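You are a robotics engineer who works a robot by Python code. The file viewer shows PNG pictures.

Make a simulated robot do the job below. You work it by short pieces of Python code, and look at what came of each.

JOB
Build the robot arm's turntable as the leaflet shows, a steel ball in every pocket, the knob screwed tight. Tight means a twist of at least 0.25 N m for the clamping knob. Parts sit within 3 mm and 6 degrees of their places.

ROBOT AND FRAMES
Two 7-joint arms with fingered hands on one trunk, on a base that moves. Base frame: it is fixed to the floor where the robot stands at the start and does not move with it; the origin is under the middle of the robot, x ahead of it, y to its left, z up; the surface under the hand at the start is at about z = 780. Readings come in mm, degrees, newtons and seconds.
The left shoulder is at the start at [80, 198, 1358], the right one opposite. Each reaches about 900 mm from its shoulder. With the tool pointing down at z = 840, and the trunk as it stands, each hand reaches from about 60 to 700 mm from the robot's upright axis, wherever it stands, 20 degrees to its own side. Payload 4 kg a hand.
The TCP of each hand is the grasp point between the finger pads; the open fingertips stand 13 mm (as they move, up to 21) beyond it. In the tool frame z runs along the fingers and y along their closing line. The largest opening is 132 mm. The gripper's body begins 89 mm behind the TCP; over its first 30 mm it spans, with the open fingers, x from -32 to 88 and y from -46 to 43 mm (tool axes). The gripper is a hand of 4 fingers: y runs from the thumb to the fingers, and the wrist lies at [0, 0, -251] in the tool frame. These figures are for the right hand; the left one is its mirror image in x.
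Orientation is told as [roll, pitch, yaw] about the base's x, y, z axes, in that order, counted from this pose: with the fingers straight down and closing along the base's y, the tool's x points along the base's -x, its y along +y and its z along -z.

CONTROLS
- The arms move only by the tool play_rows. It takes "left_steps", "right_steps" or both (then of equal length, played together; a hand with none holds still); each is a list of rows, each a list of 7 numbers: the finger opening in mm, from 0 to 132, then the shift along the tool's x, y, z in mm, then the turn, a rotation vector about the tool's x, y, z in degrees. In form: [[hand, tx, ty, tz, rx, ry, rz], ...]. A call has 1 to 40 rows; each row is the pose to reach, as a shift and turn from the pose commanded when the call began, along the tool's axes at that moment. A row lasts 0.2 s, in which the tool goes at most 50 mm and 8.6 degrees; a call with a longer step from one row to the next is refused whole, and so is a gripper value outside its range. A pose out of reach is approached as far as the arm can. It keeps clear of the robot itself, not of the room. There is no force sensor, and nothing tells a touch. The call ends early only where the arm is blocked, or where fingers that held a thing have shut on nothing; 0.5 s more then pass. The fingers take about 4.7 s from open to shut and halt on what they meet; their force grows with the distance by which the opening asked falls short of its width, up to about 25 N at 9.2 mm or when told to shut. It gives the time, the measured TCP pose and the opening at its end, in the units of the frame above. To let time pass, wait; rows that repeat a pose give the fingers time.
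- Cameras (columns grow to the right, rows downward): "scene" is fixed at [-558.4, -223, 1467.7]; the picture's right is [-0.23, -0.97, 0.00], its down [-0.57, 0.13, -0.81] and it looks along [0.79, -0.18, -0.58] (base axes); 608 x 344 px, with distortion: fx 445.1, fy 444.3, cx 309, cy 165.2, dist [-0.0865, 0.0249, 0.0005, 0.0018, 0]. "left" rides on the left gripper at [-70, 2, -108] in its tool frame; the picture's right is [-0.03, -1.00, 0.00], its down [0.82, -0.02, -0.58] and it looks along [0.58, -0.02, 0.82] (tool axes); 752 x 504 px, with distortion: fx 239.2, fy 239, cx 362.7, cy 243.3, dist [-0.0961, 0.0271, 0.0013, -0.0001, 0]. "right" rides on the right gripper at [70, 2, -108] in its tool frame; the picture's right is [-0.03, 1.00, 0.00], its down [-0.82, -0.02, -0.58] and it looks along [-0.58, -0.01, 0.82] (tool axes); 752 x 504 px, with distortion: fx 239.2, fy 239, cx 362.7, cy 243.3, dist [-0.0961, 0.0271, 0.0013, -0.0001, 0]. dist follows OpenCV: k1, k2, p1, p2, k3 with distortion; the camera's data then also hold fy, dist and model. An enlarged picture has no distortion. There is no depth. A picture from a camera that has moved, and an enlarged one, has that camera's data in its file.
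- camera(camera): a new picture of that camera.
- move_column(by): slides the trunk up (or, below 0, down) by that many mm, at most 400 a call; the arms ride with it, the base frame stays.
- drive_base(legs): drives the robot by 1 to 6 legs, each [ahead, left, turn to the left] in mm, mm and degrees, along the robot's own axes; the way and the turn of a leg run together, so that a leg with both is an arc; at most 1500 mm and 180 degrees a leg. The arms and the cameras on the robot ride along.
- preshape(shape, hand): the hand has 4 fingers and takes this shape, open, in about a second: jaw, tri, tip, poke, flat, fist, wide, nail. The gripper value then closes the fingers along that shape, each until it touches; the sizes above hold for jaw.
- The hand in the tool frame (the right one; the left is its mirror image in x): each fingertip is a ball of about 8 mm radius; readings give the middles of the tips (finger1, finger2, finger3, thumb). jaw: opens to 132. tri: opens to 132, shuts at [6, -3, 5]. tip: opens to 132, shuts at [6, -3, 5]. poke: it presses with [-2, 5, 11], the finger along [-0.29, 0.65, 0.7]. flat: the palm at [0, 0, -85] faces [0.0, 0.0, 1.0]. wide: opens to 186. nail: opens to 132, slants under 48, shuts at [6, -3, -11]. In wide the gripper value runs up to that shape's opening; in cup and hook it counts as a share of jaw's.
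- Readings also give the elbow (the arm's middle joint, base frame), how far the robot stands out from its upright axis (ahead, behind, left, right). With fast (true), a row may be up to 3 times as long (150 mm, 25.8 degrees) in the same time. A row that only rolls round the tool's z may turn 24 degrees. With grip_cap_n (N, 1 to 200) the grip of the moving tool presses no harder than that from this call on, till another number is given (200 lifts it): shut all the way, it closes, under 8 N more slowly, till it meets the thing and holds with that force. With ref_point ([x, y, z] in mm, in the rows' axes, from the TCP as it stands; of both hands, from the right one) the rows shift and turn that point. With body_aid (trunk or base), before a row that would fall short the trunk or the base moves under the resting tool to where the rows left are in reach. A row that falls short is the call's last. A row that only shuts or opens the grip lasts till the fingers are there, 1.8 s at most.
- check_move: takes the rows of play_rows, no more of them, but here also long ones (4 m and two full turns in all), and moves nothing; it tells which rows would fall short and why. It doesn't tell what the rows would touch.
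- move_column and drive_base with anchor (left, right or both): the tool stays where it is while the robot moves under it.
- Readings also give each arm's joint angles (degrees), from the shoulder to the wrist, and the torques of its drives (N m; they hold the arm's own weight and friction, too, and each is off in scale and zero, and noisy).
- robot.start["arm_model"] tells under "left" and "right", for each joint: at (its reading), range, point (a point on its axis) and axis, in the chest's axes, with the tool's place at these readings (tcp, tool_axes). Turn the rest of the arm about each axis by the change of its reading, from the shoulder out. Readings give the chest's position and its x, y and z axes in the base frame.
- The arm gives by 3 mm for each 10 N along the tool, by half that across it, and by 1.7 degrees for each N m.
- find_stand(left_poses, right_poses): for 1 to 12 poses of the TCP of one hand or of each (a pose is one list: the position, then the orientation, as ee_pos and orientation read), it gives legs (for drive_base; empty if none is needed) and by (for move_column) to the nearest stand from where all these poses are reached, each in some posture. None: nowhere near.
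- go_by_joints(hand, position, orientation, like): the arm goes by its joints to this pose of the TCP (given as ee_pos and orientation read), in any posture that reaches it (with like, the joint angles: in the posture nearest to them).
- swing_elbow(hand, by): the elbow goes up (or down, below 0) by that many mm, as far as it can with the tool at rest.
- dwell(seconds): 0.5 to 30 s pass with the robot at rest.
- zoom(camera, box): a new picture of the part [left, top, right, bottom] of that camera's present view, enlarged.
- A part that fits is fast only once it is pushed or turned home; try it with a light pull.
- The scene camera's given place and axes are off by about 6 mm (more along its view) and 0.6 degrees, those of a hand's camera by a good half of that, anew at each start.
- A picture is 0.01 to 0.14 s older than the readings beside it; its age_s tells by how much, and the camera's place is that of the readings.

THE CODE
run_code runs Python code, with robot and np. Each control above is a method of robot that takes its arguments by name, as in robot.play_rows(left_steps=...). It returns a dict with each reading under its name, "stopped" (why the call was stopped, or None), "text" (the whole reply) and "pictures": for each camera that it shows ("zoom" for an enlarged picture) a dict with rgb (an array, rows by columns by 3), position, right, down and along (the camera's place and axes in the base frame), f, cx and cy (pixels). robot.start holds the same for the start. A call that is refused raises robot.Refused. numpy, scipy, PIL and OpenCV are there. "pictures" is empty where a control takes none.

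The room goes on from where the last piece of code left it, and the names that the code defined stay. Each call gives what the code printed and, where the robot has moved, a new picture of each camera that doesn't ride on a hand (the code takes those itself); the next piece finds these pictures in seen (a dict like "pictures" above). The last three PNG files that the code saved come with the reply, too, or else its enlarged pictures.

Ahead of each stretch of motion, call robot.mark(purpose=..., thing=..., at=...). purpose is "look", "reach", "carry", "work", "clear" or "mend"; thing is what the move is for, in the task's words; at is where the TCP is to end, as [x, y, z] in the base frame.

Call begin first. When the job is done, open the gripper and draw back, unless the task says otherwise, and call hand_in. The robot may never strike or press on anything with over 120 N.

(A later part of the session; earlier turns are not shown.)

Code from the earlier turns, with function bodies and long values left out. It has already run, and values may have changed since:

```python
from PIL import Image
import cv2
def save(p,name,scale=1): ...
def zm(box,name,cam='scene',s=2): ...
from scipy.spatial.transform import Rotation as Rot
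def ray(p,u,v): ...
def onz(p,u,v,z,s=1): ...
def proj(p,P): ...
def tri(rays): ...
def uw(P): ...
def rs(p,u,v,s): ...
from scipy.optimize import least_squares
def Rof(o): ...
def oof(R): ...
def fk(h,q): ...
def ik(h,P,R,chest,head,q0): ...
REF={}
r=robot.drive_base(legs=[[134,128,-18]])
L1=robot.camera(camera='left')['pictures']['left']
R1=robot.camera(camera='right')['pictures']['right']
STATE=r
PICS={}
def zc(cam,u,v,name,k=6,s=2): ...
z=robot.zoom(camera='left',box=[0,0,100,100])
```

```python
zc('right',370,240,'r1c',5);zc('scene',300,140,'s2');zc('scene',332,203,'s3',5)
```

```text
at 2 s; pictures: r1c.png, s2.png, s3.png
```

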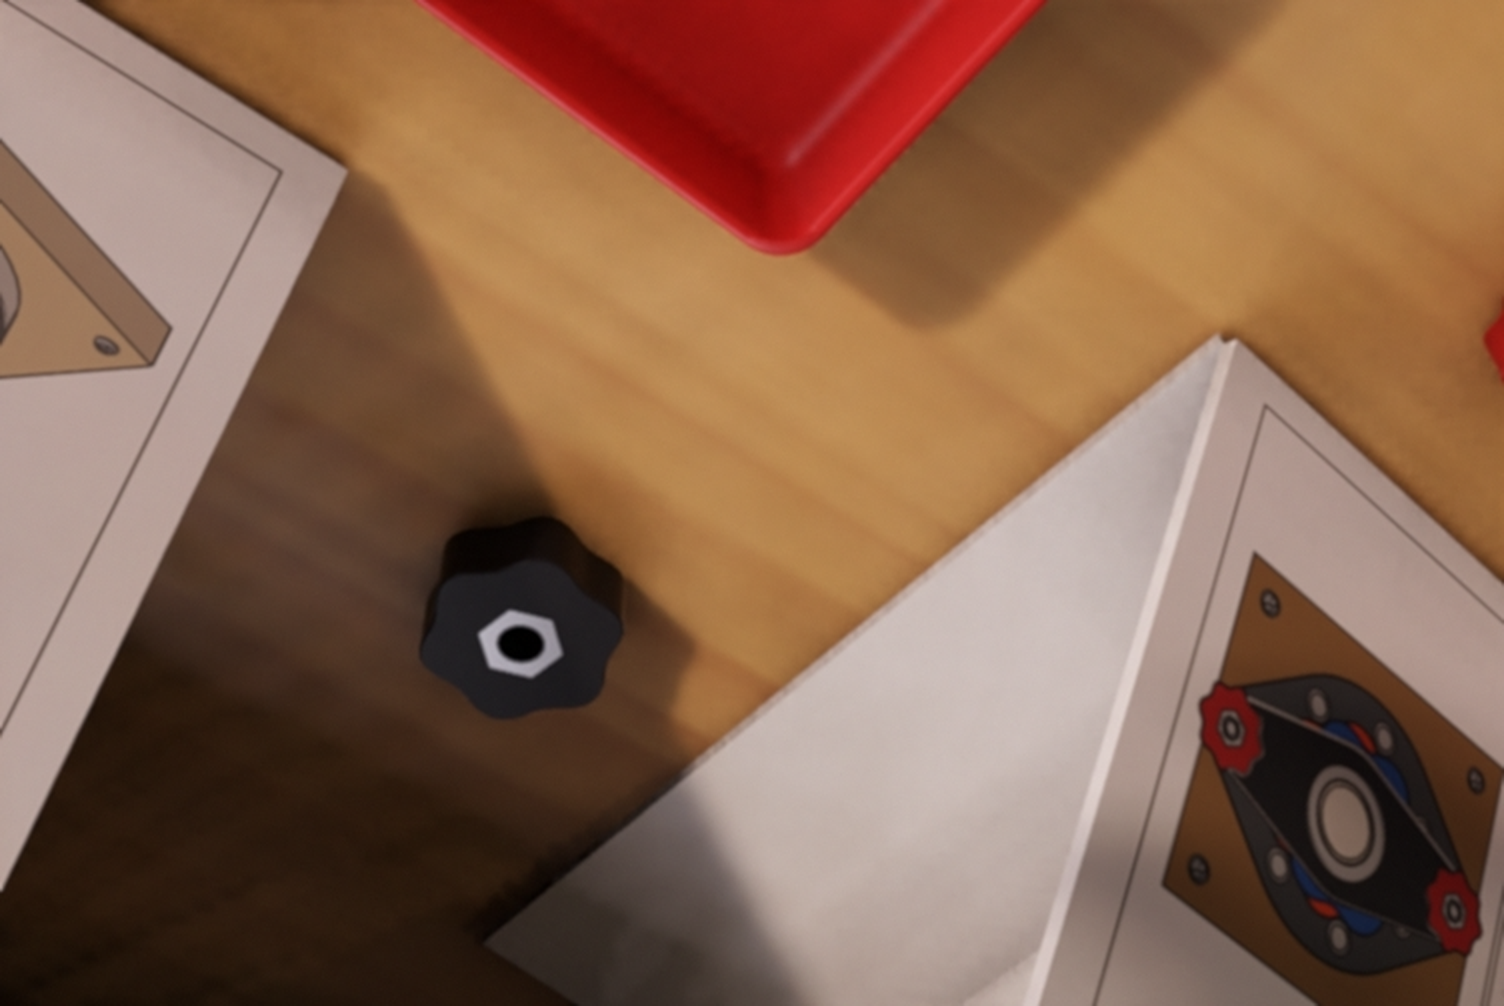

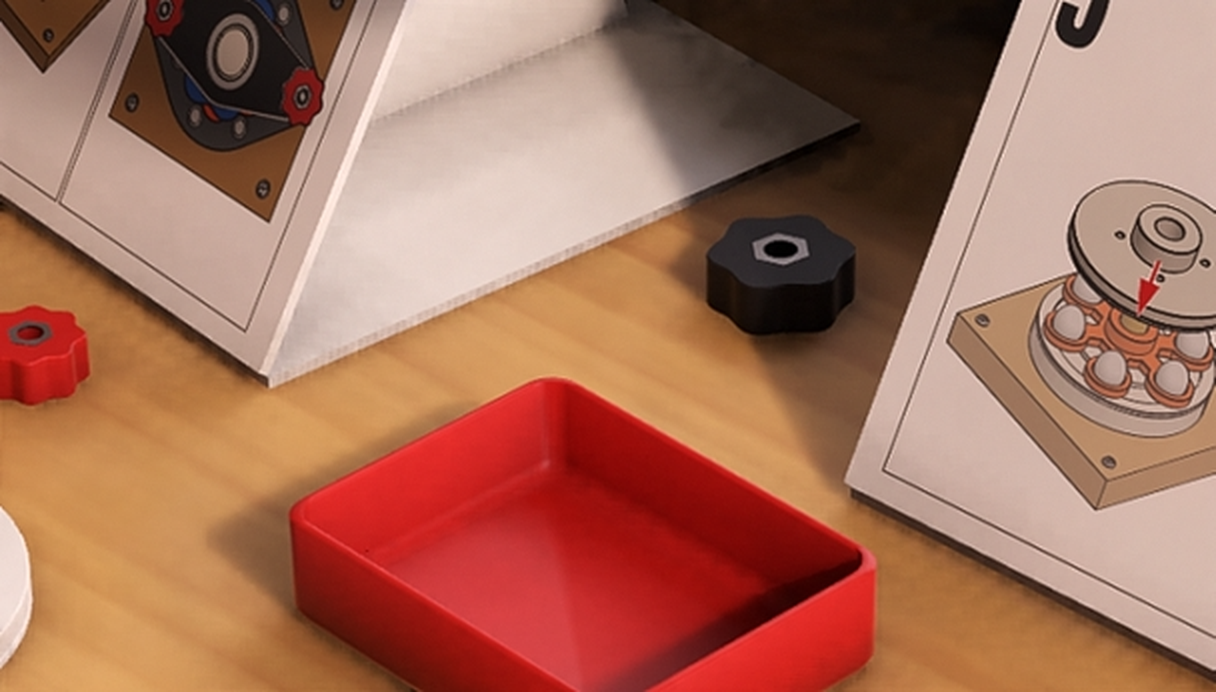

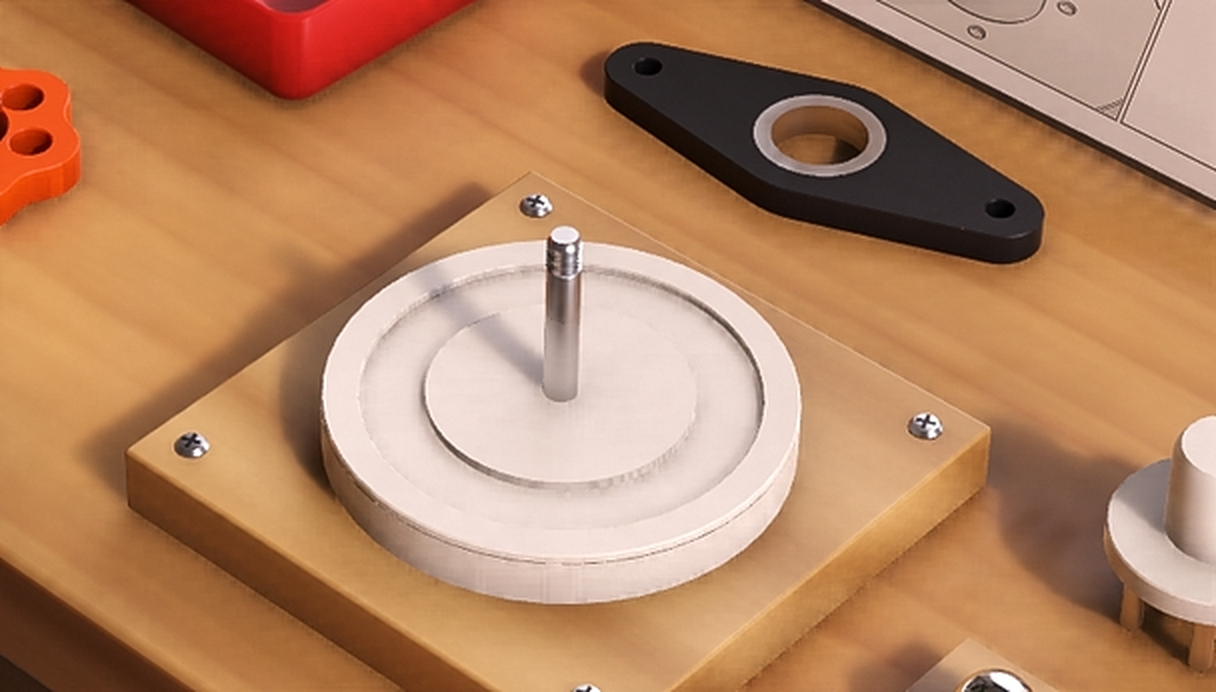

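```python
for i in REF: REF[i]['cam']='scene';PICS['ref%d'%i]=REF[i]
OBS=[]
def add(pic,s=2,sig=1.0,**kw):
    for n,(u,v) in kw.items():
        OBS[:]=[o for o in OBS if not(o[0]==pic and o[1]==n)]
        OBS.append((pic,n,(u+.5)/s-.5,(v+.5)/s-.5,sig))
add('s1',sleeve0=(377,290),cA=(570,477),cB=(792,618),cC=(1087,481),post1=(889,204))
add('l1',sleeve0=(584,505),cA=(1269,940))
add('l1b',cA=(253,479),cC=(1186,430),post1=(1064,980))
add('l1c',cC=(333,114),red2=(661,210),red1=(989,286),plate0=(681,753),post1=(237,541),phXp=(700,625),phYp=(551,714),phYm=(775,732))
add('r1a',plate0=(884,601),red1=(680,906),red2=(864,934),cB=(1289,784),orange=(504,249),phXm=(899,494),phYm=(778,585),phXp=(835,676))
add('ref2',plate0=(371,257),red1=(619,49),red2=(361,8),orange=(811,557),phYp=(267,290),phXm=(342,367),phYm=(487,312))
add('r1b',bs1=(924,371),lk2=(306,551),lk1=(890,861),lk0=(611,711))
add('s3',bs1=(535,202),lk1=(647,66),lk2=(1000,208),lk0=(820,134),bs2=(925,422),bs4=(190,441),pintop=(565,235))
add('r1c',knob0=(521,643),lf1=(280,172),lf2=(1266,405),foot=(484,941),lf2s=(1270,602))
add('s2',knob0=(780,248),lf1=(884,470),lf2=(247,331),foot=(860,123),lf2s=(263,189))
CORR={c:np.zeros(6) for c in['scene','left','right']};STOP={};PT={}
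def stopkey(p): return None if p['cam']=='scene' else (p['cam'],)+tuple(p['tcp'])+tuple(p['ori'])
def cor(p,c=None,st=None):
    if isinstance(p,str): p=PICS[p]
    if c is None: c=CORR[p['cam']]
    if st is None: st=STOP.get(stopkey(p))
    A=np.stack([p['right'],p['down'],p['along']],1);u_,_,v_=np.linalg.svd(A);A=u_@v_
    pos=p['position']+A@c[:3];A=A@Rot.from_rotvec(np.radians(c[3:])).as_matrix()
    if st is not None:
        Rs=Rot.from_rotvec(np.radians(st[3:])).as_matrix();pos=p['tcp']+Rs@(pos-p['tcp'])+st[:3];A=Rs@A
    q=dict(p);q.update(position=pos,right=A[:,0],down=A[:,1],along=A[:,2]);return q
EXTRA=[]
def ba(verbose=True):
    cnt={}
    for o in OBS: cnt.setdefault(o[1],set()).add(stopkey(PICS[o[0]]))
    names=[n for n in cnt if len(cnt[n])>1];obs=[o for o in OBS if o[1] in names]
    stops=sorted({stopkey(PICS[o[0]]) for o in obs}-{None});cams=list(CORR)
    X0=[tri([ray(cor(o[0]),o[2],o[3]) for o in obs if o[1]==n])[0] for n in names]
    x0=np.r_[np.concatenate([CORR[c] for c in cams]),np.zeros(6*len(stops)),np.ravel(X0)]
    by={}
    for o in obs: by.setdefault(o[0],[]).append(o)
    def un(x): return dict(zip(cams,x[:18].reshape(3,6))),dict(zip(stops,x[18:18+6*len(stops)].reshape(-1,6))),dict(zip(names,x[18+6*len(stops):].reshape(-1,3)))
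    def f(x):
        C,St,P=un(x);res=[]
        for pic,os_ in by.items():
            p=PICS[pic];q=cor(p,C[p['cam']],St.get(stopkey(p)))
            res.append(((proj(q,np.array([P[o[1]] for o in os_]))-np.array([o[2:4] for o in os_]))/np.array([[o[4]] for o in os_])).ravel())
        res.append(C['scene']/[6,6,9,.6,.6,.6])
        for c in['left','right']: res.append(C[c]/[3,3,4,.35,.35,.35])
        for k in stops: res.append(St[k]/[.2,.2,.2,.07,.07,.07])
        for e in EXTRA: res.append(np.atleast_1d(e(C,St,P)))
        return np.concatenate(res)
    s=least_squares(f,x0,loss='soft_l1',f_scale=2);C,St,P=un(s.x);CORR.update(C);STOP.update(St);PT.update(P)
    sd=np.sqrt(np.diag(np.linalg.inv(s.jac.T@s.jac)));Cs,_,Ps=un(sd)
    i=0;bad=[]
    for pic,os_ in by.items():
        for o in os_:
            e=s.fun[i:i+2];i+=2
            if np.hypot(*e)>2: bad.append((pic,o[1],e.round(1).tolist()))
    print('rms',np.sqrt(np.mean(s.fun[:i]**2)).round(2),'bad',bad)
    for c in cams: print(c,C[c],'+-',Cs[c])
    for n in names:
        if verbose is True or (verbose and n in verbose): print(n,P[n],'+-',Ps[n])
ba()
print(onz(cor('l1'),1342,856,PT['post1'][2],2),onz(cor('l1'),848,615,791,2))
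```

```text
rms 0.22 bad []
scene [-5.68  0.71  1.49  0.11 -0.36 -0.36] +- [4.43 4.54 7.23 0.24 0.21 0.27]
left [-0.66  0.39 -0.56 -0.05 -0.38 -0.07] +- [2.57 2.65 2.98 0.31 0.28 0.24]
right [-2.03  0.09  0.65  0.06 -0.09 -0.3 ] +- [2.46 2.4  2.67 0.27 0.24 0.26]
sleeve0 [700.54  -1.82 813.57] +- [3.33 3.18 3.84]
cA [630.38 -49.61 791.75] +- [3.07 2.97 3.76]
cB [ 549.15 -105.03  792.19] +- [3.16 2.84 3.74]
cC [ 599.04 -177.61  792.42] +- [2.9  2.67 3.59]
post1 [ 573.06 -142.29  888.83] +- [2.71 2.51 3.1 ]
red2 [ 563.8  -233.24  791.33] +- [2.84 2.64 3.53]
red1 [ 531.12 -291.85  791.69] +- [2.8  2.65 3.52]
plate0 [ 443.18 -227.2   799.76] +- [2.75 2.62 3.45]
phXp [ 467.14 -236.59  787.72] +- [2.78 2.66 3.56]
phYp [ 452.85 -203.39  787.79] +- [2.81 2.66 3.52]
phYm [ 433.51 -251.02  787.96] +- [2.77 2.65 3.52]
orange [ 326.8  -308.51  789.42] +- [2.81 2.71 3.43]
phXm [ 419.13 -217.66  787.99] +- [2.81 2.66 3.51]
bs1 [ 254.15 -438.23  799.51] +- [2.98 2.99 3.47]
lk2 [ 239.12 -551.9   789.57] +- [3.17 3.44 3.68]
lk1 [ 314.5  -483.29  789.4 ] +- [2.92 3.13 3.66]
lk0 [ 276.51 -517.33  790.11] +- [3.03 3.28 3.66]
knob0 [ 524.4  -475.73  795.23] +- [3.32 3.12 4.07]
lf1 [ 429.16 -478.29  791.21] +- [2.91 3.08 3.81]
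lf2 [ 522.33 -342.82  790.47] +- [3.05 2.72 3.78]
foot [ 600.22 -514.71  783.16] +- [4.21 3.45 4.57]
lf2s [ 540.36 -351.25  818.5 ] +- [3.12 2.68 3.71]
[657.07 -84.68 888.83] [680.57 -15.98 791.  ]
at 2 s; pictures: none, as the robot has not moved
```

```python
from scipy.spatial.transform import Slerp
def pose(h='right'): return np.array(STATE[h+'_ee_pos'],float),Rof(STATE[h+'_orientation'])
def upd(r,show=True):
    global STATE
    STATE=dict(STATE);STATE.update({k:v for k,v in r.items() if k not in('pictures',)})
    if show: print('t',r.get('clock'),'stopped',r['stopped'],'pos',r.get('right_ee_pos'),'ori',r.get('right_orientation'),'grip',r.get('right_grip_width'),'\n tips',r.get('right_fingertips'),'\n q',r.get('right_joint angles'),'tau',r.get('right_joint torques'),'chest z',r.get('chest position',[0,0,0])[2])
    return r
def dense(wps,blend):
    # wps: rows of x,y,z,roll,pitch,yaw,grip ; corners rounded
    wps=np.array(wps,float);out=[wps[0]]
    for i in range(1,len(wps)-1):
        a,b,c=wps[i-1:i+2];la=np.linalg.norm((b-a)[:3]);lc=np.linalg.norm((c-b)[:3]);bl=blend[i-1] if np.ndim(blend) else blend
        fa=min(bl/max(la,1e-6),1 if i==1 else .5);fc=min(bl/max(lc,1e-6),1 if i==len(wps)-2 else .5)
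        p0=b+(a-b)*fa;p2=b+(c-b)*fc
        out+= [out[-1]+(p0-out[-1])*t for t in np.linspace(0,1,41)[1:]]
        out+= [(1-t)**2*p0+2*t*(1-t)*b+t*t*p2 for t in np.linspace(0,1,41)[1:]]
    out+= [out[-1]+(wps[-1]-out[-1])*t for t in np.linspace(0,1,81)[1:]]
    return np.array(out)
GRIP={'left':132.,'right':132.}
def plan(h,wps,v=35,w=7.5,blend=30,n=None,acc=2.5):
    P,R=pose(h);o=list(STATE[h+'_orientation']);o[2]+=360*round((wps[0][5]-o[2])/360)
    D=dense([list(P)+o+[GRIP[h]]]+[list(x) for x in wps],blend)
    ds=np.maximum(np.linalg.norm(np.diff(D[:,:3],axis=0),axis=1)/v,np.linalg.norm(np.diff(D[:,3:6],axis=0),axis=1)/w)+1e-9
    s=np.r_[0,np.cumsum(ds)]
    def prof(n):
        k=np.arange(n)+.5;return np.minimum(1,np.minimum(k,n-k)/acc)
    if n is None:
        n=1
        while prof(n).sum()<s[-1]: n+=1
    ss=np.cumsum(prof(n));ss*=s[-1]/ss[-1]
    A=np.stack([np.interp(ss,s,D[:,j]) for j in range(7)],1)
    return torows(h,A),A
def torows(h,A):
    P,R=pose(h)
    return [[float(a[6])]+(R.T@(np.array(a[:3])-P)).tolist()+np.degrees(Rot.from_matrix(R.T@Rof(a[3:6])).as_rotvec()).tolist() for a in A]
def go(wps,**k):
    rows,A=plan('right',wps,**k);r=robot.play_rows(right_steps=rows);GRIP['right']=rows[-1][0];return upd(r)
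robot.mark(purpose='reach',thing='brass sleeve',at=[706,2,810])
upd(robot.preshape(shape='tri',hand='right'))
rr,A=plan('right',[[650,-60,1000,0,0,5,60],[700,-5,935,0,0,10,50]],v=38,blend=60)
lr,B=plan('left',[[740,130,1013,0,0,20,132],[700,380,1013,0,0,55,132]],v=45,blend=200)
print(len(rr),len(lr))
lr=lr+[lr[-1]]*(len(rr)-len(lr))
print(robot.check_move(left_steps=lr,right_steps=rr)['text'])
```

```text
t 3.0 stopped None pos [359.1, -384.7, 1014.6] ori [0.1, 0.1, -18.2] grip 131.6 
 tips [[18.1, 74.2, 5.6], [-17.6, 73.8, 5.4], [-17.5, -74.3, 5.2], [18.2, -74.1, 5.0]] 
 q [37.1, -39.8, 92.4, 65.5, 105.8, 164.0, -21.4] tau [-1.0, 6.78, 10.53, 5.53, -0.25, -0.16, -0.02] chest z 1358.4
17 14
right hand would fall short: row 3, 4, 5, 6, 7, 8, 9, 10, 11, 12, 13 (row 3: the arm would meet the robot's body; short by 8.0 mm and 0.0 degrees; the last pose is in reach with the trunk moved by 50.0 mm; with body_aid the robot looks for a place from which the rows are in reach)
left fingertips at the last pose, as now bent (base frame): [[649.0, 439.0, 1007.0], [628.0, 409.0, 1007.0], [750.0, 324.0, 1007.0], [770.0, 354.0, 1007.0]]
right fingertips at the last pose, as now bent (base frame): [[669.0, 67.0, 931.0], [704.0, 73.0, 931.0], [730.0, -73.0, 931.0], [695.0, -79.0, 931.0]]
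at 3 s; pictures: scene
```

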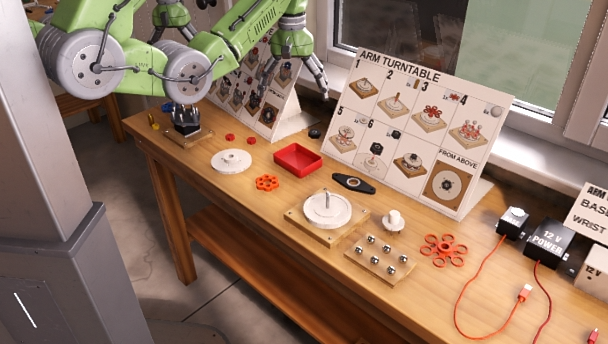

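```python
zc('right',270,90,'r2b',4)
def g(p): return cv2.cvtColor(p['rgb'],cv2.COLOR_RGB2GRAY).astype(np.float32)
def track(a,b,uv,hw=14,sr=40,guess=None):
    A=g(PICS[a]);B=g(PICS[b]);T=cv2.getRectSubPix(A,(2*hw+1,2*hw+1),tuple(map(float,uv)));gs=uv if guess is None else guess
    Sx=cv2.getRectSubPix(B,(2*(hw+sr)+1,)*2,tuple(map(float,gs)));M=cv2.matchTemplate(Sx,T,cv2.TM_CCOEFF_NORMED);j,i=np.unravel_index(M.argmax(),M.shape)
    return np.array(gs)+[i-sr,j-sr],M.max()
for o in OBS:
    if o[0]=='r1b': print(o[1],o[2:4],track('r1b','r2b',o[2:4]),proj(cor('r2b'),PT[o[1]]))
print(PICS['r1b']['position'],PICS['r2b']['position'])
rr,A=plan('right',[[520,-300,985,0,0,-10,100],[660,-70,975,0,0,5,60],[700,-5,935,0,0,10,50]],v=36,blend=100)
lr,B=plan('left',[[740,130,1013,0,0,20,132],[700,380,1013,0,0,55,132]],v=45,blend=200)
print(len(rr),len(lr))
lr=lr+[lr[-1]]*(len(rr)-len(lr))
print(robot.check_move(left_steps=lr,right_steps=rr)['text']);print(A)
```

```text
bs1 (461.75, 185.25) (array([465.75, 192.25]), np.float32(0.99341017)) [[462.72 196.91]]
lk2 (152.75, 275.25) (array([157.75, 281.25]), np.float32(0.99603105)) [[154.91 285.41]]
lk1 (444.75, 430.25) (array([448.75, 435.25]), np.float32(0.9839098)) [[445.53 438.39]]
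lk0 (305.25, 355.25) (array([309.25, 360.25]), np.float32(0.9926704)) [[306.41 364.52]]
[ 296.1 -362.  1124.1] [ 293.1 -361.  1124.6]
18 14
every row is in reach
left fingertips at the last pose, as now bent (base frame): [[649.0, 439.0, 1007.0], [628.0, 409.0, 1007.0], [750.0, 324.0, 1007.0], [770.0, 354.0, 1007.0]]
right fingertips at the last pose, as now bent (base frame): [[669.0, 67.0, 931.0], [704.0, 73.0, 931.0], [730.0, -73.0, 931.0], [695.0, -79.0, 931.0]]
[[ 365.05 -381.57 1013.5     0.1     0.1   -17.9   130.82]
 [ 382.92 -372.16 1010.22    0.09    0.09  -16.99  127.26]
 [ 412.69 -356.49 1004.74    0.07    0.07  -15.47  121.34]
 [ 442.39 -340.66  999.3     0.05    0.05  -13.95  115.42]
 [ 470.95 -322.75  994.33    0.03    0.03  -12.35  109.52]
 [ 497.75 -302.14  990.06    0.02    0.02  -10.65  103.68]
 [ 522.48 -278.97  986.53    0.01    0.01   -8.88   97.97]
 [ 544.89 -253.45  983.79    0.      0.     -7.05   92.45]
 [ 564.84 -225.89  981.84    0.      0.     -5.17   87.15]
 [ 582.75 -196.92  980.52    0.      0.     -3.28   82.07]
 [ 600.46 -167.82  979.25    0.      0.     -1.38   77.01]
 [ 618.16 -138.74  977.63    0.      0.      0.52   71.97]
 [ 635.8  -109.81  973.9     0.      0.      2.46   67.02]
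 [ 653.26  -81.22  967.64    0.      0.      4.43   62.23]
 [ 670.41  -53.19  958.63    0.      0.      6.42   57.63]
 [ 687.1   -25.98  946.69    0.      0.      8.41   53.27]
 [ 696.82  -10.17  938.1     0.      0.      9.6    50.8 ]
 [ 700.     -5.    935.      0.      0.     10.     50.  ]]
at 3 s; pictures: scene, r2b.png
```

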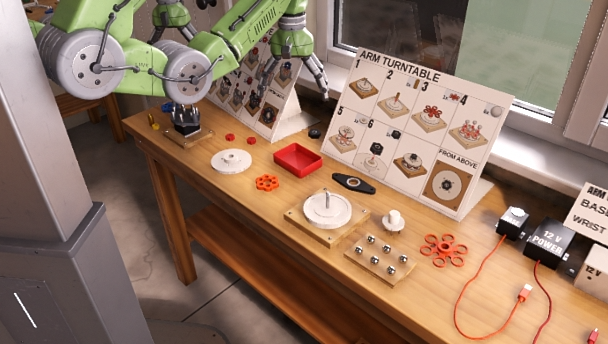

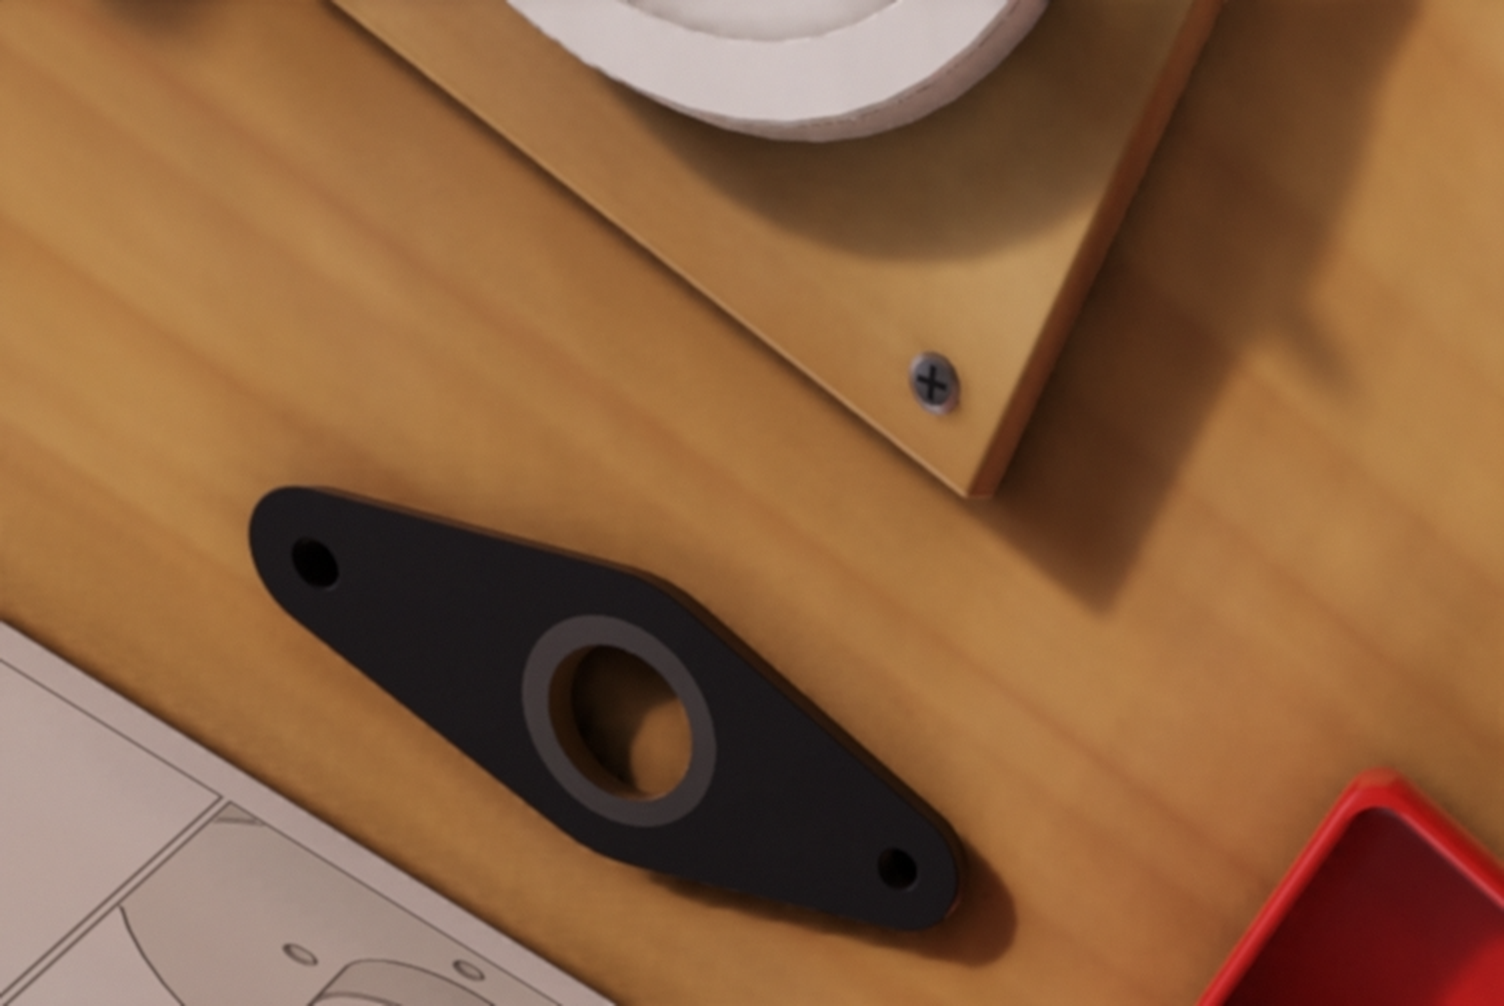

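```python
add('r2b',bs1=(932,384),lk2=(315,563),lk1=(897,870),lk0=(619,722))
r=upd(robot.play_rows(left_steps=lr,right_steps=rr));GRIP['right']=50;print(r['left_ee_pos'],r['left_orientation'])
def full(cam,name,s=2):
    p=robot.camera(camera=cam)['pictures'][cam];p['cam']=cam
    if cam!='scene': p['tcp']=np.array(STATE[cam+'_ee_pos']);p['ori']=np.array(STATE[cam+'_orientation']);p['tips']=np.array(STATE[cam+'_fingertips'])
    PICS[name]=p
    if s: save(p,name+'.png',s)
    return p
full('right','r3');full('left','l3')
for n in['r1b','r2b','r3']:
    p=PICS[n];R=Rof(p['ori']);print(n,R.T@(p['position']-p['tcp']),(R.T@p['along']).round(4).tolist(),(R.T@p['right']).round(4).tolist())
```

```text
t 7.7 stopped None pos [700.7, -4.0, 933.7] ori [0.1, -0.1, 10.1] grip 50.5 
 tips [[17.3, 32.4, 4.8], [-17.6, 33.2, 4.7], [-18.2, -33.2, 4.6], [18.1, -32.9, 4.7]] 
 q [-29.2, 29.2, 22.8, 53.7, 130.7, 133.4, 41.7] tau [-0.36, 17.22, 10.87, 5.92, -0.25, -0.24, -0.03] chest z 1362.2
[700.3, 382.6, 1011.7] [-0.1, 0.0, 55.1]
r1b [  69.79    0.63 -108.76] [-0.5775, -0.0166, 0.8162] [-0.0267, 0.9997, 0.0015]
r2b [  70.29    2.09 -109.87] [-0.5766, -0.0152, 0.8169] [-0.0261, 0.9997, 0.0001]
r3 [  69.32    1.1  -111.02] [-0.5771, -0.0181, 0.8165] [-0.0268, 0.9996, 0.0034]
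at 8 s; pictures: scene, r3.png, l3.png
```

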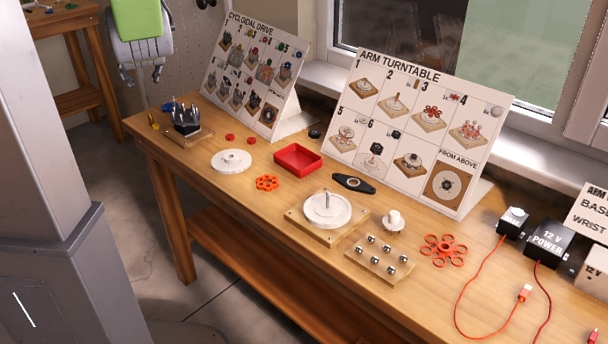

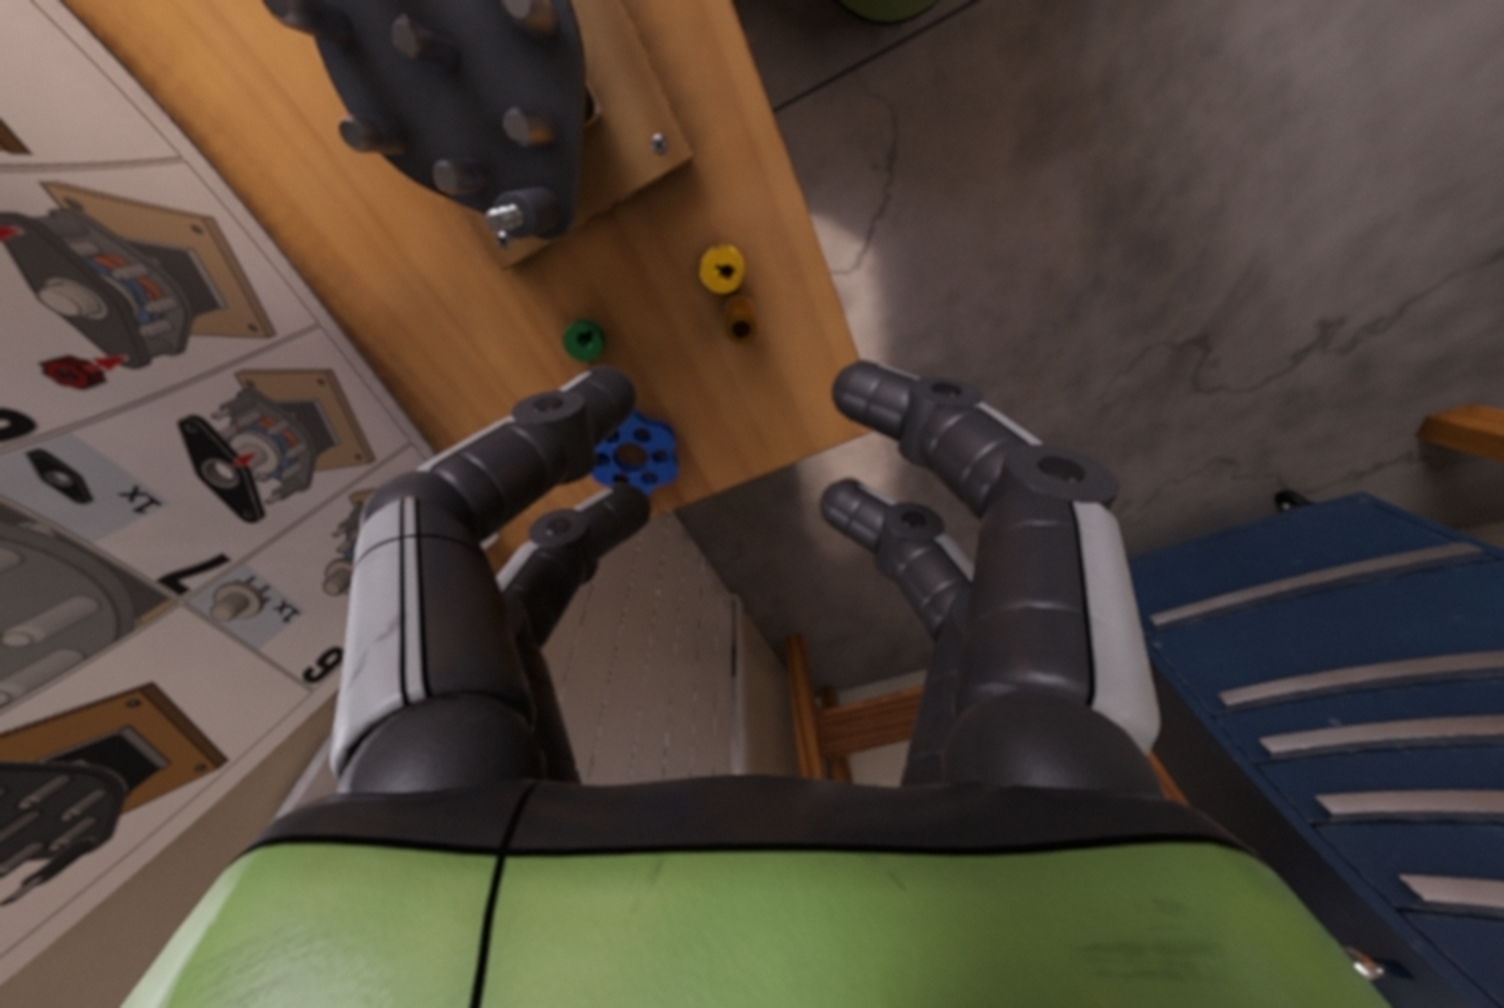

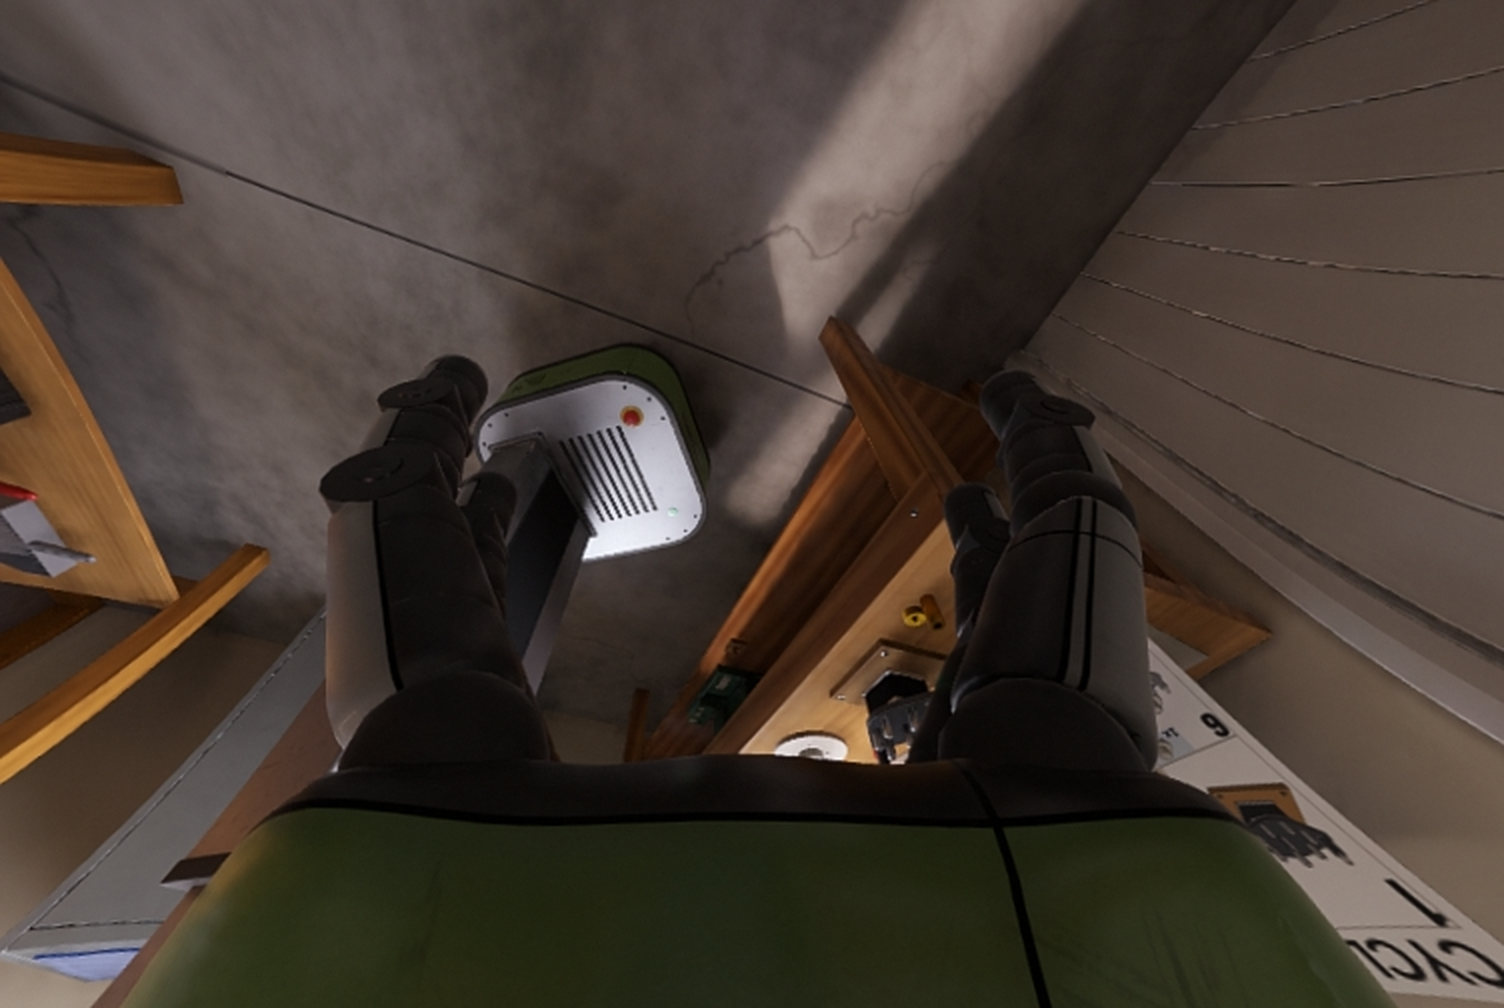

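```python
zc('right',330,125,'r3a',3.3);zc('right',365,225,'r3b',4);zc('left',440,340,'l3a',6)
```

```text
at 8 s; pictures: r3a.png, r3b.png, l3a.png
```

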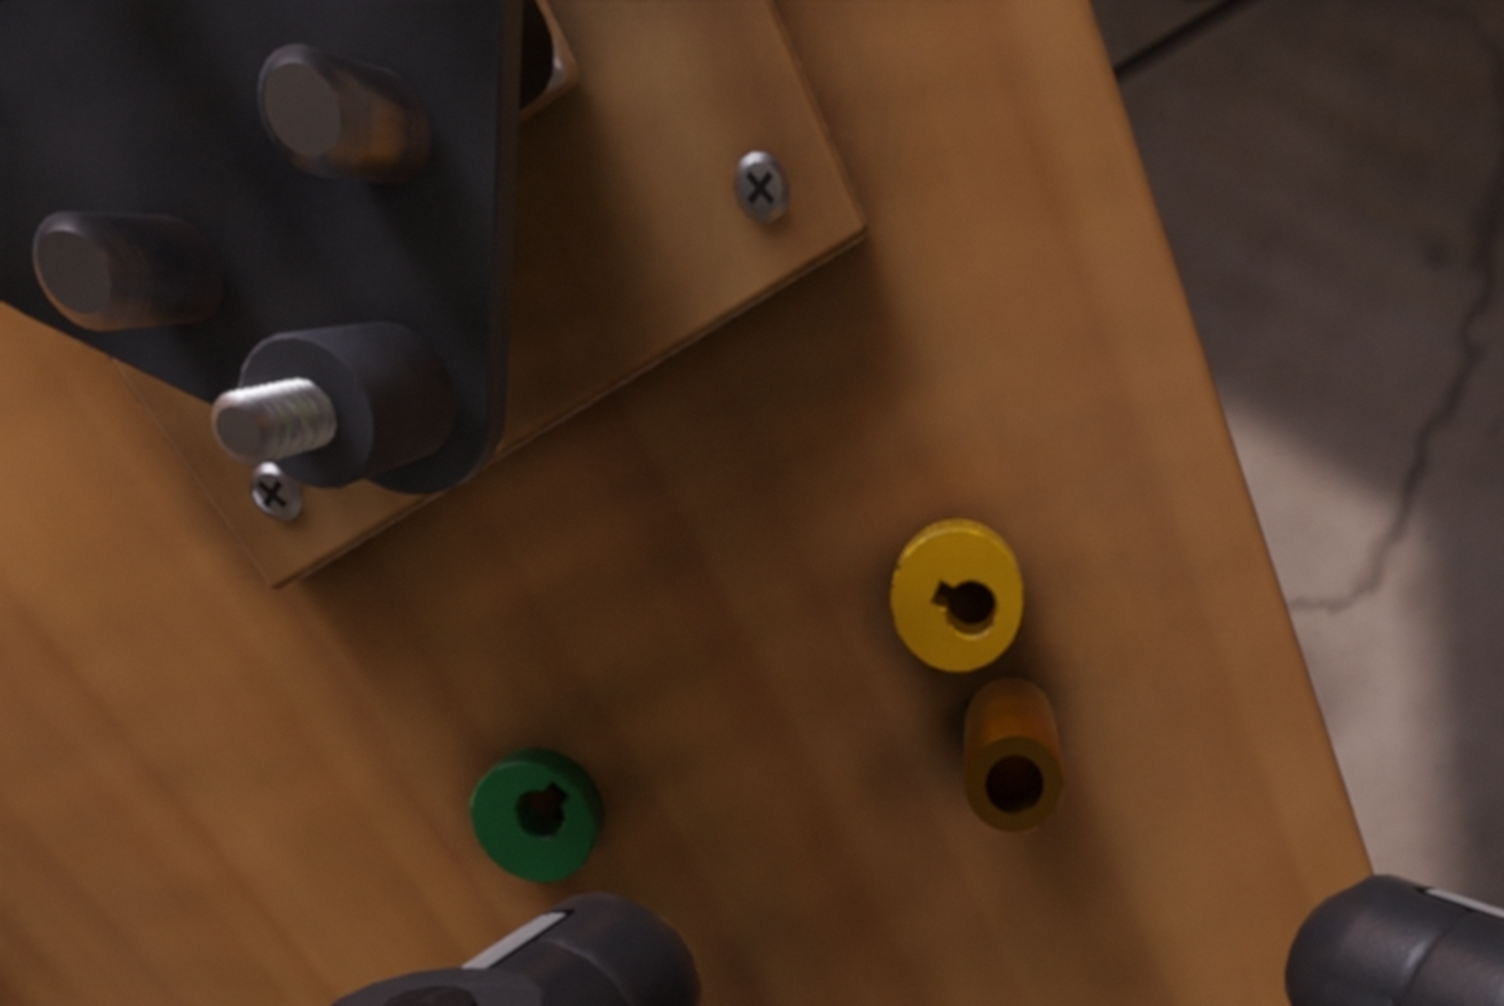

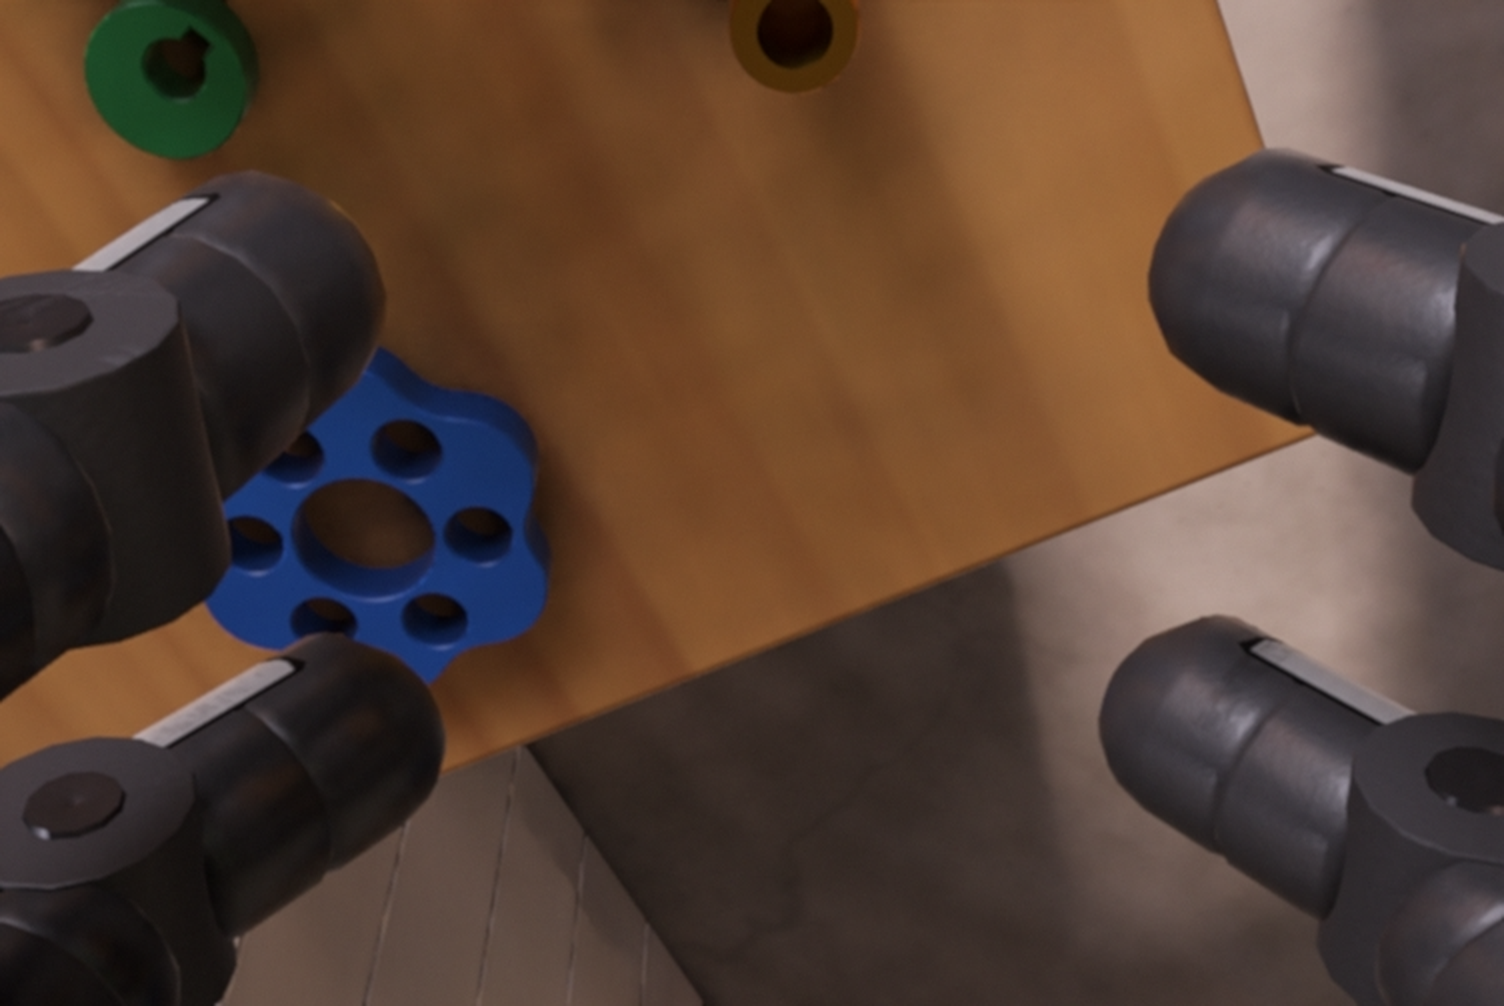

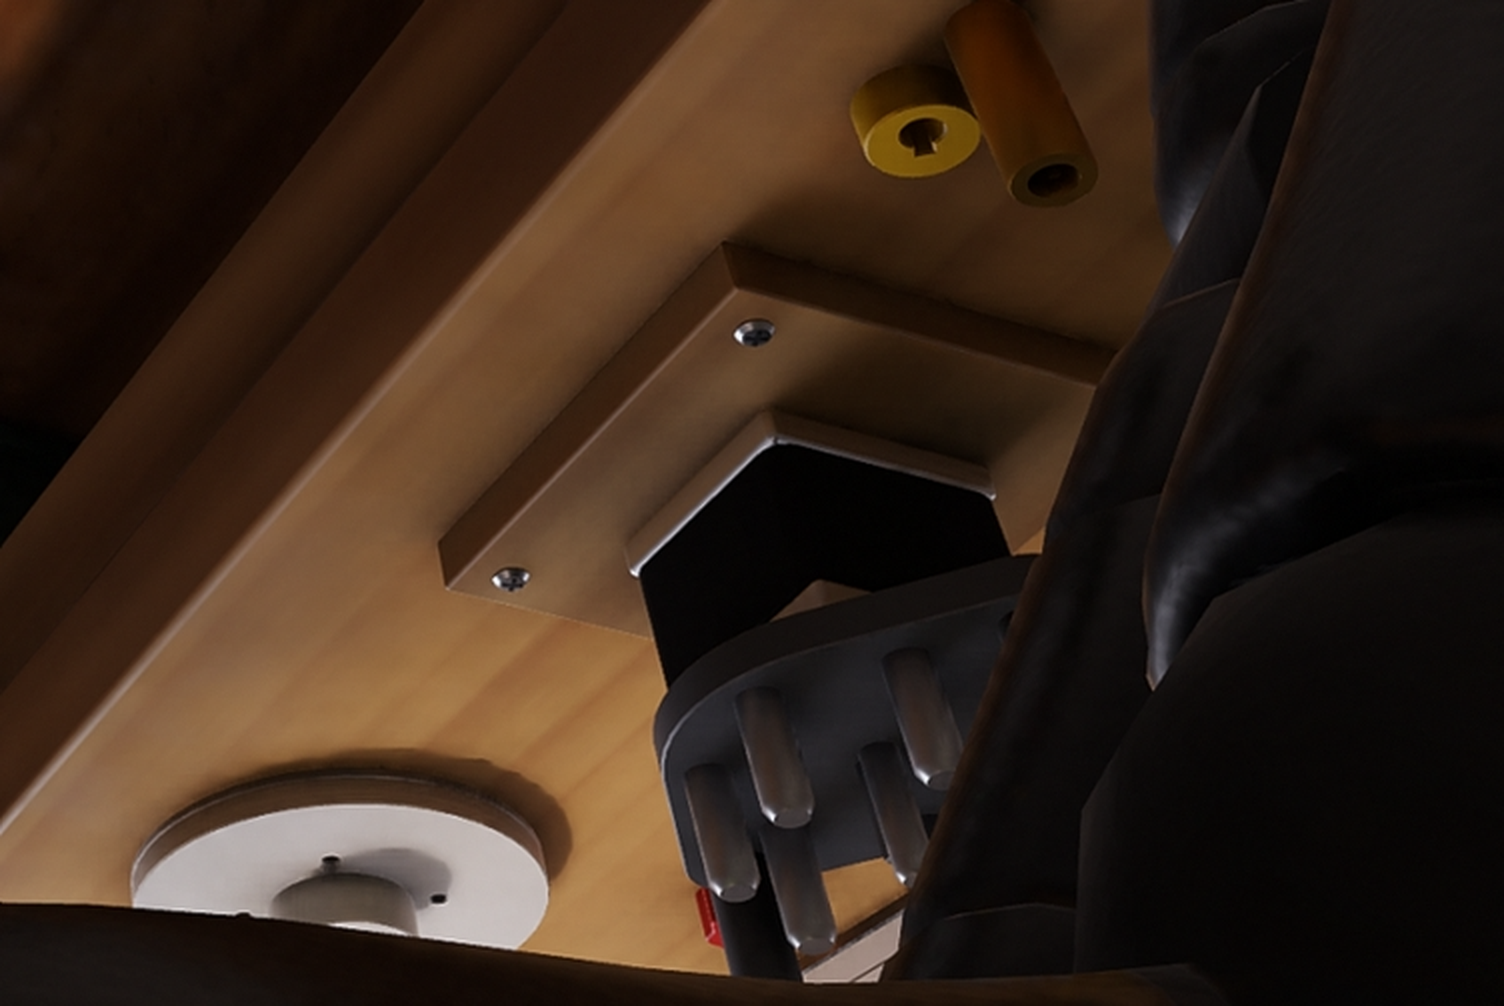

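```python
def orth(A):
    u_,_,v_=np.linalg.svd(A);return u_@v_
MOUNT={'right':(np.array([70.,1.6,-108.4]),orth(np.stack([[-0.0265,0.9997,0.0015],np.cross([-0.5771,-0.0162,0.8165],[-0.0265,0.9997,0.0015]),[-0.5771,-0.0162,0.8165]],1)))}
Mx=np.diag([-1.,1,1]);pl=PICS['l1'];pl3=PICS['l3']
MOUNT['left']=(np.array([-70.,1.6,-108.4]),orth(sum(Rof(p['ori']).T@np.stack([p['right'],p['down'],p['along']],1) for p in(pl,pl3))))
def toolpose0(p):
    if 'T0' not in p:
        m,M=MOUNT[p['cam']];Rc=orth(np.stack([p['right'],p['down'],p['along']],1))@M.T;Pc=p['position']-Rc@m
        p['T0']=((Pc+p['tcp'])/2,orth(Rc+Rof(p['ori'])));p['dT']=Pc-p['tcp']
    return p['T0']
def toolpose(p,st=None):
    if isinstance(p,str): p=PICS[p]
    P,R=toolpose0(p)
    if st is None: st=STOP.get(stopkey(p))
    if st is not None: return P+st[:3],Rot.from_rotvec(np.radians(st[3:])).as_matrix()@R
    return P,R
def cor(p,c=None,st=None,tool=False):
    if isinstance(p,str): p=PICS[p]
    if c is None: c=CORR[p['cam']]
    if p['cam']=='scene': pos=p['position'];A=orth(np.stack([p['right'],p['down'],p['along']],1))
    else:
        pos,A=MOUNT[p['cam']]
        if not tool: P,R=toolpose(p,st);pos=P+R@pos;A=R@A
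    pos=pos+A@c[:3];A=A@Rot.from_rotvec(np.radians(c[3:])).as_matrix()
    q=dict(p);q.update(position=pos,right=A[:,0],down=A[:,1],along=A[:,2]);return q
def ba(verbose=True):
    cnt={}
    for o in OBS: cnt.setdefault(o[1],set()).add(stopkey(PICS[o[0]]))
    names=[n for n in cnt if len(cnt[n])>1];obs=[o for o in OBS if o[1] in names]
    stops=sorted({stopkey(PICS[o[0]]) for o in obs}-{None});cams=list(CORR)
    X0=[tri([ray(cor(o[0]),o[2],o[3]) for o in obs if o[1]==n])[0] for n in names]
    x0=np.r_[np.concatenate([CORR[c] for c in cams]),np.ravel([STOP.get(k,np.zeros(6)) for k in stops]),np.ravel(X0)]
    by={}
    for o in obs: by.setdefault(o[0],[]).append(o)
    def un(x): return dict(zip(cams,x[:18].reshape(3,6))),dict(zip(stops,x[18:18+6*len(stops)].reshape(-1,6))),dict(zip(names,x[18+6*len(stops):].reshape(-1,3)))
    def f(x):
        C,St,P=un(x);res=[]
        for pic,os_ in by.items():
            p=PICS[pic];q=cor(p,C[p['cam']],St.get(stopkey(p)))
            res.append(((proj(q,np.array([P[o[1]] for o in os_]))-np.array([o[2:4] for o in os_]))/np.array([[o[4]] for o in os_])).ravel())
        res.append(C['scene']/[6,6,9,.6,.6,.6])
        for c in['left','right']: res.append(C[c]/[2.5,2.5,3.5,.35,.35,.35])
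        for k in stops: res.append(St[k]/[.5,.5,.5,.08,.08,.08])
        for e in EXTRA: res.append(np.atleast_1d(e(C,St,P)))
        return np.concatenate(res)
    s=least_squares(f,x0,loss='soft_l1',f_scale=2,x_scale='jac',ftol=1e-5);C,St,P=un(s.x);CORR.update(C);STOP.update(St);PT.update(P)
    sd=np.sqrt(np.diag(np.linalg.inv(s.jac.T@s.jac)));Cs,_,Ps=un(sd)
    i=0;bad=[]
    for pic,os_ in by.items():
        for o in os_:
            e=s.fun[i:i+2];i+=2
            if np.hypot(*e)>2: bad.append((pic,o[1],e.round(1).tolist()))
    print('rms',np.sqrt(np.mean(s.fun[:i]**2)).round(2),'bad',bad,'stop rms',np.sqrt(np.mean(np.array(list(St.values()))**2,0)))
    for c in cams: print(c,C[c],'+-',Cs[c])
    for n in names:
        if verbose is True or (verbose and n in verbose): print(n,P[n],'+-',Ps[n])
def circ(c,r,n=72,axis=(0,0,1)):
    a=np.array(axis,float);a/=np.linalg.norm(a);e1=np.cross([0,1,0],a);e1/=np.linalg.norm(e1);e2=np.cross(a,e1)
    t=np.linspace(0,2*np.pi,n,endpoint=False)[:,None];return np.array(c)+r*(np.cos(t)*e1+np.sin(t)*e2)
def sph(q,c,r,n=72):
    d=np.array(c)-q['position'];D=np.linalg.norm(d);return circ(np.array(c)-d*r*r/D/D,r*np.sqrt(1-r*r/D/D),n,d)
def overlay(q,sets,name,s=2,gamma=1.0,pts2=None):
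    im=np.array(Image.fromarray(q['rgb']).resize((int(q['rgb'].shape[1]*s),int(q['rgb'].shape[0]*s)),Image.LANCZOS))
    if gamma!=1: im=(255*(im/255.)**gamma).astype(np.uint8)
    for P in sets:
        for u,v in (proj(q,P)+.5)*s-.5:
            if abs(u)<5000 and abs(v)<5000: cv2.circle(im,(int(round(u)),int(round(v))),1,(0,255,0),-1)
    if pts2 is not None:
        for u,v in (np.array(pts2)+.5)*s-.5: cv2.circle(im,(int(round(u)),int(round(v))),2,(0,128,255),-1)
    Image.fromarray(im).save(name)
add('r3a',sleeve0=(1014,782),cA=(760,187),post2=(236,428),cD=(272,492),yel=(969,607))
add('l1',post2=(1342,856),yel=(825,617))
add('l3a',sleeve0=(1053,180),cA=(756,337),cB=(512,583),phYp=(331,861),phXp=(438,898),yel=(923,132))
ba(['sleeve0','cA','plate0','knob0','bs1','post2'])
q=cor('r3b',tool=True);overlay(q,[sph(q,t,8) for t in [[18,33.1,4.8],[-18,33.1,4.8],[-18,-33.1,4.8],[18,-33.1,4.8]]],'a.png')
```

```text
rms 0.22 bad [] stop rms [0.17 0.13 0.09 0.02 0.02 0.01]
scene [-5.05  0.89  0.38  0.09 -0.43 -0.36] +- [2.93 4.09 3.01 0.21 0.14 0.14]
left [-1.44  0.22 -0.11  0.08 -0.3  -0.22] +- [1.55 1.91 2.18 0.13 0.15 0.16]
right [-1.92  0.78  1.23  0.05 -0.05 -0.34] +- [1.6  1.71 1.98 0.19 0.17 0.16]
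sleeve0 [700.82  -0.12 813.18] +- [1.57 1.5  2.36]
cA [630.81 -48.07 791.07] +- [1.44 1.47 2.37]
plate0 [ 443.9  -226.07  798.77] +- [1.42 1.58 2.34]
bs1 [ 254.64 -437.72  798.48] +- [1.58 1.87 2.45]
knob0 [ 525.46 -474.99  794.1 ] +- [2.4  2.11 3.01]
post2 [657.47 -83.28 888.95] +- [1.49 1.51 2.3 ]
at 8 s; pictures: a.png
```

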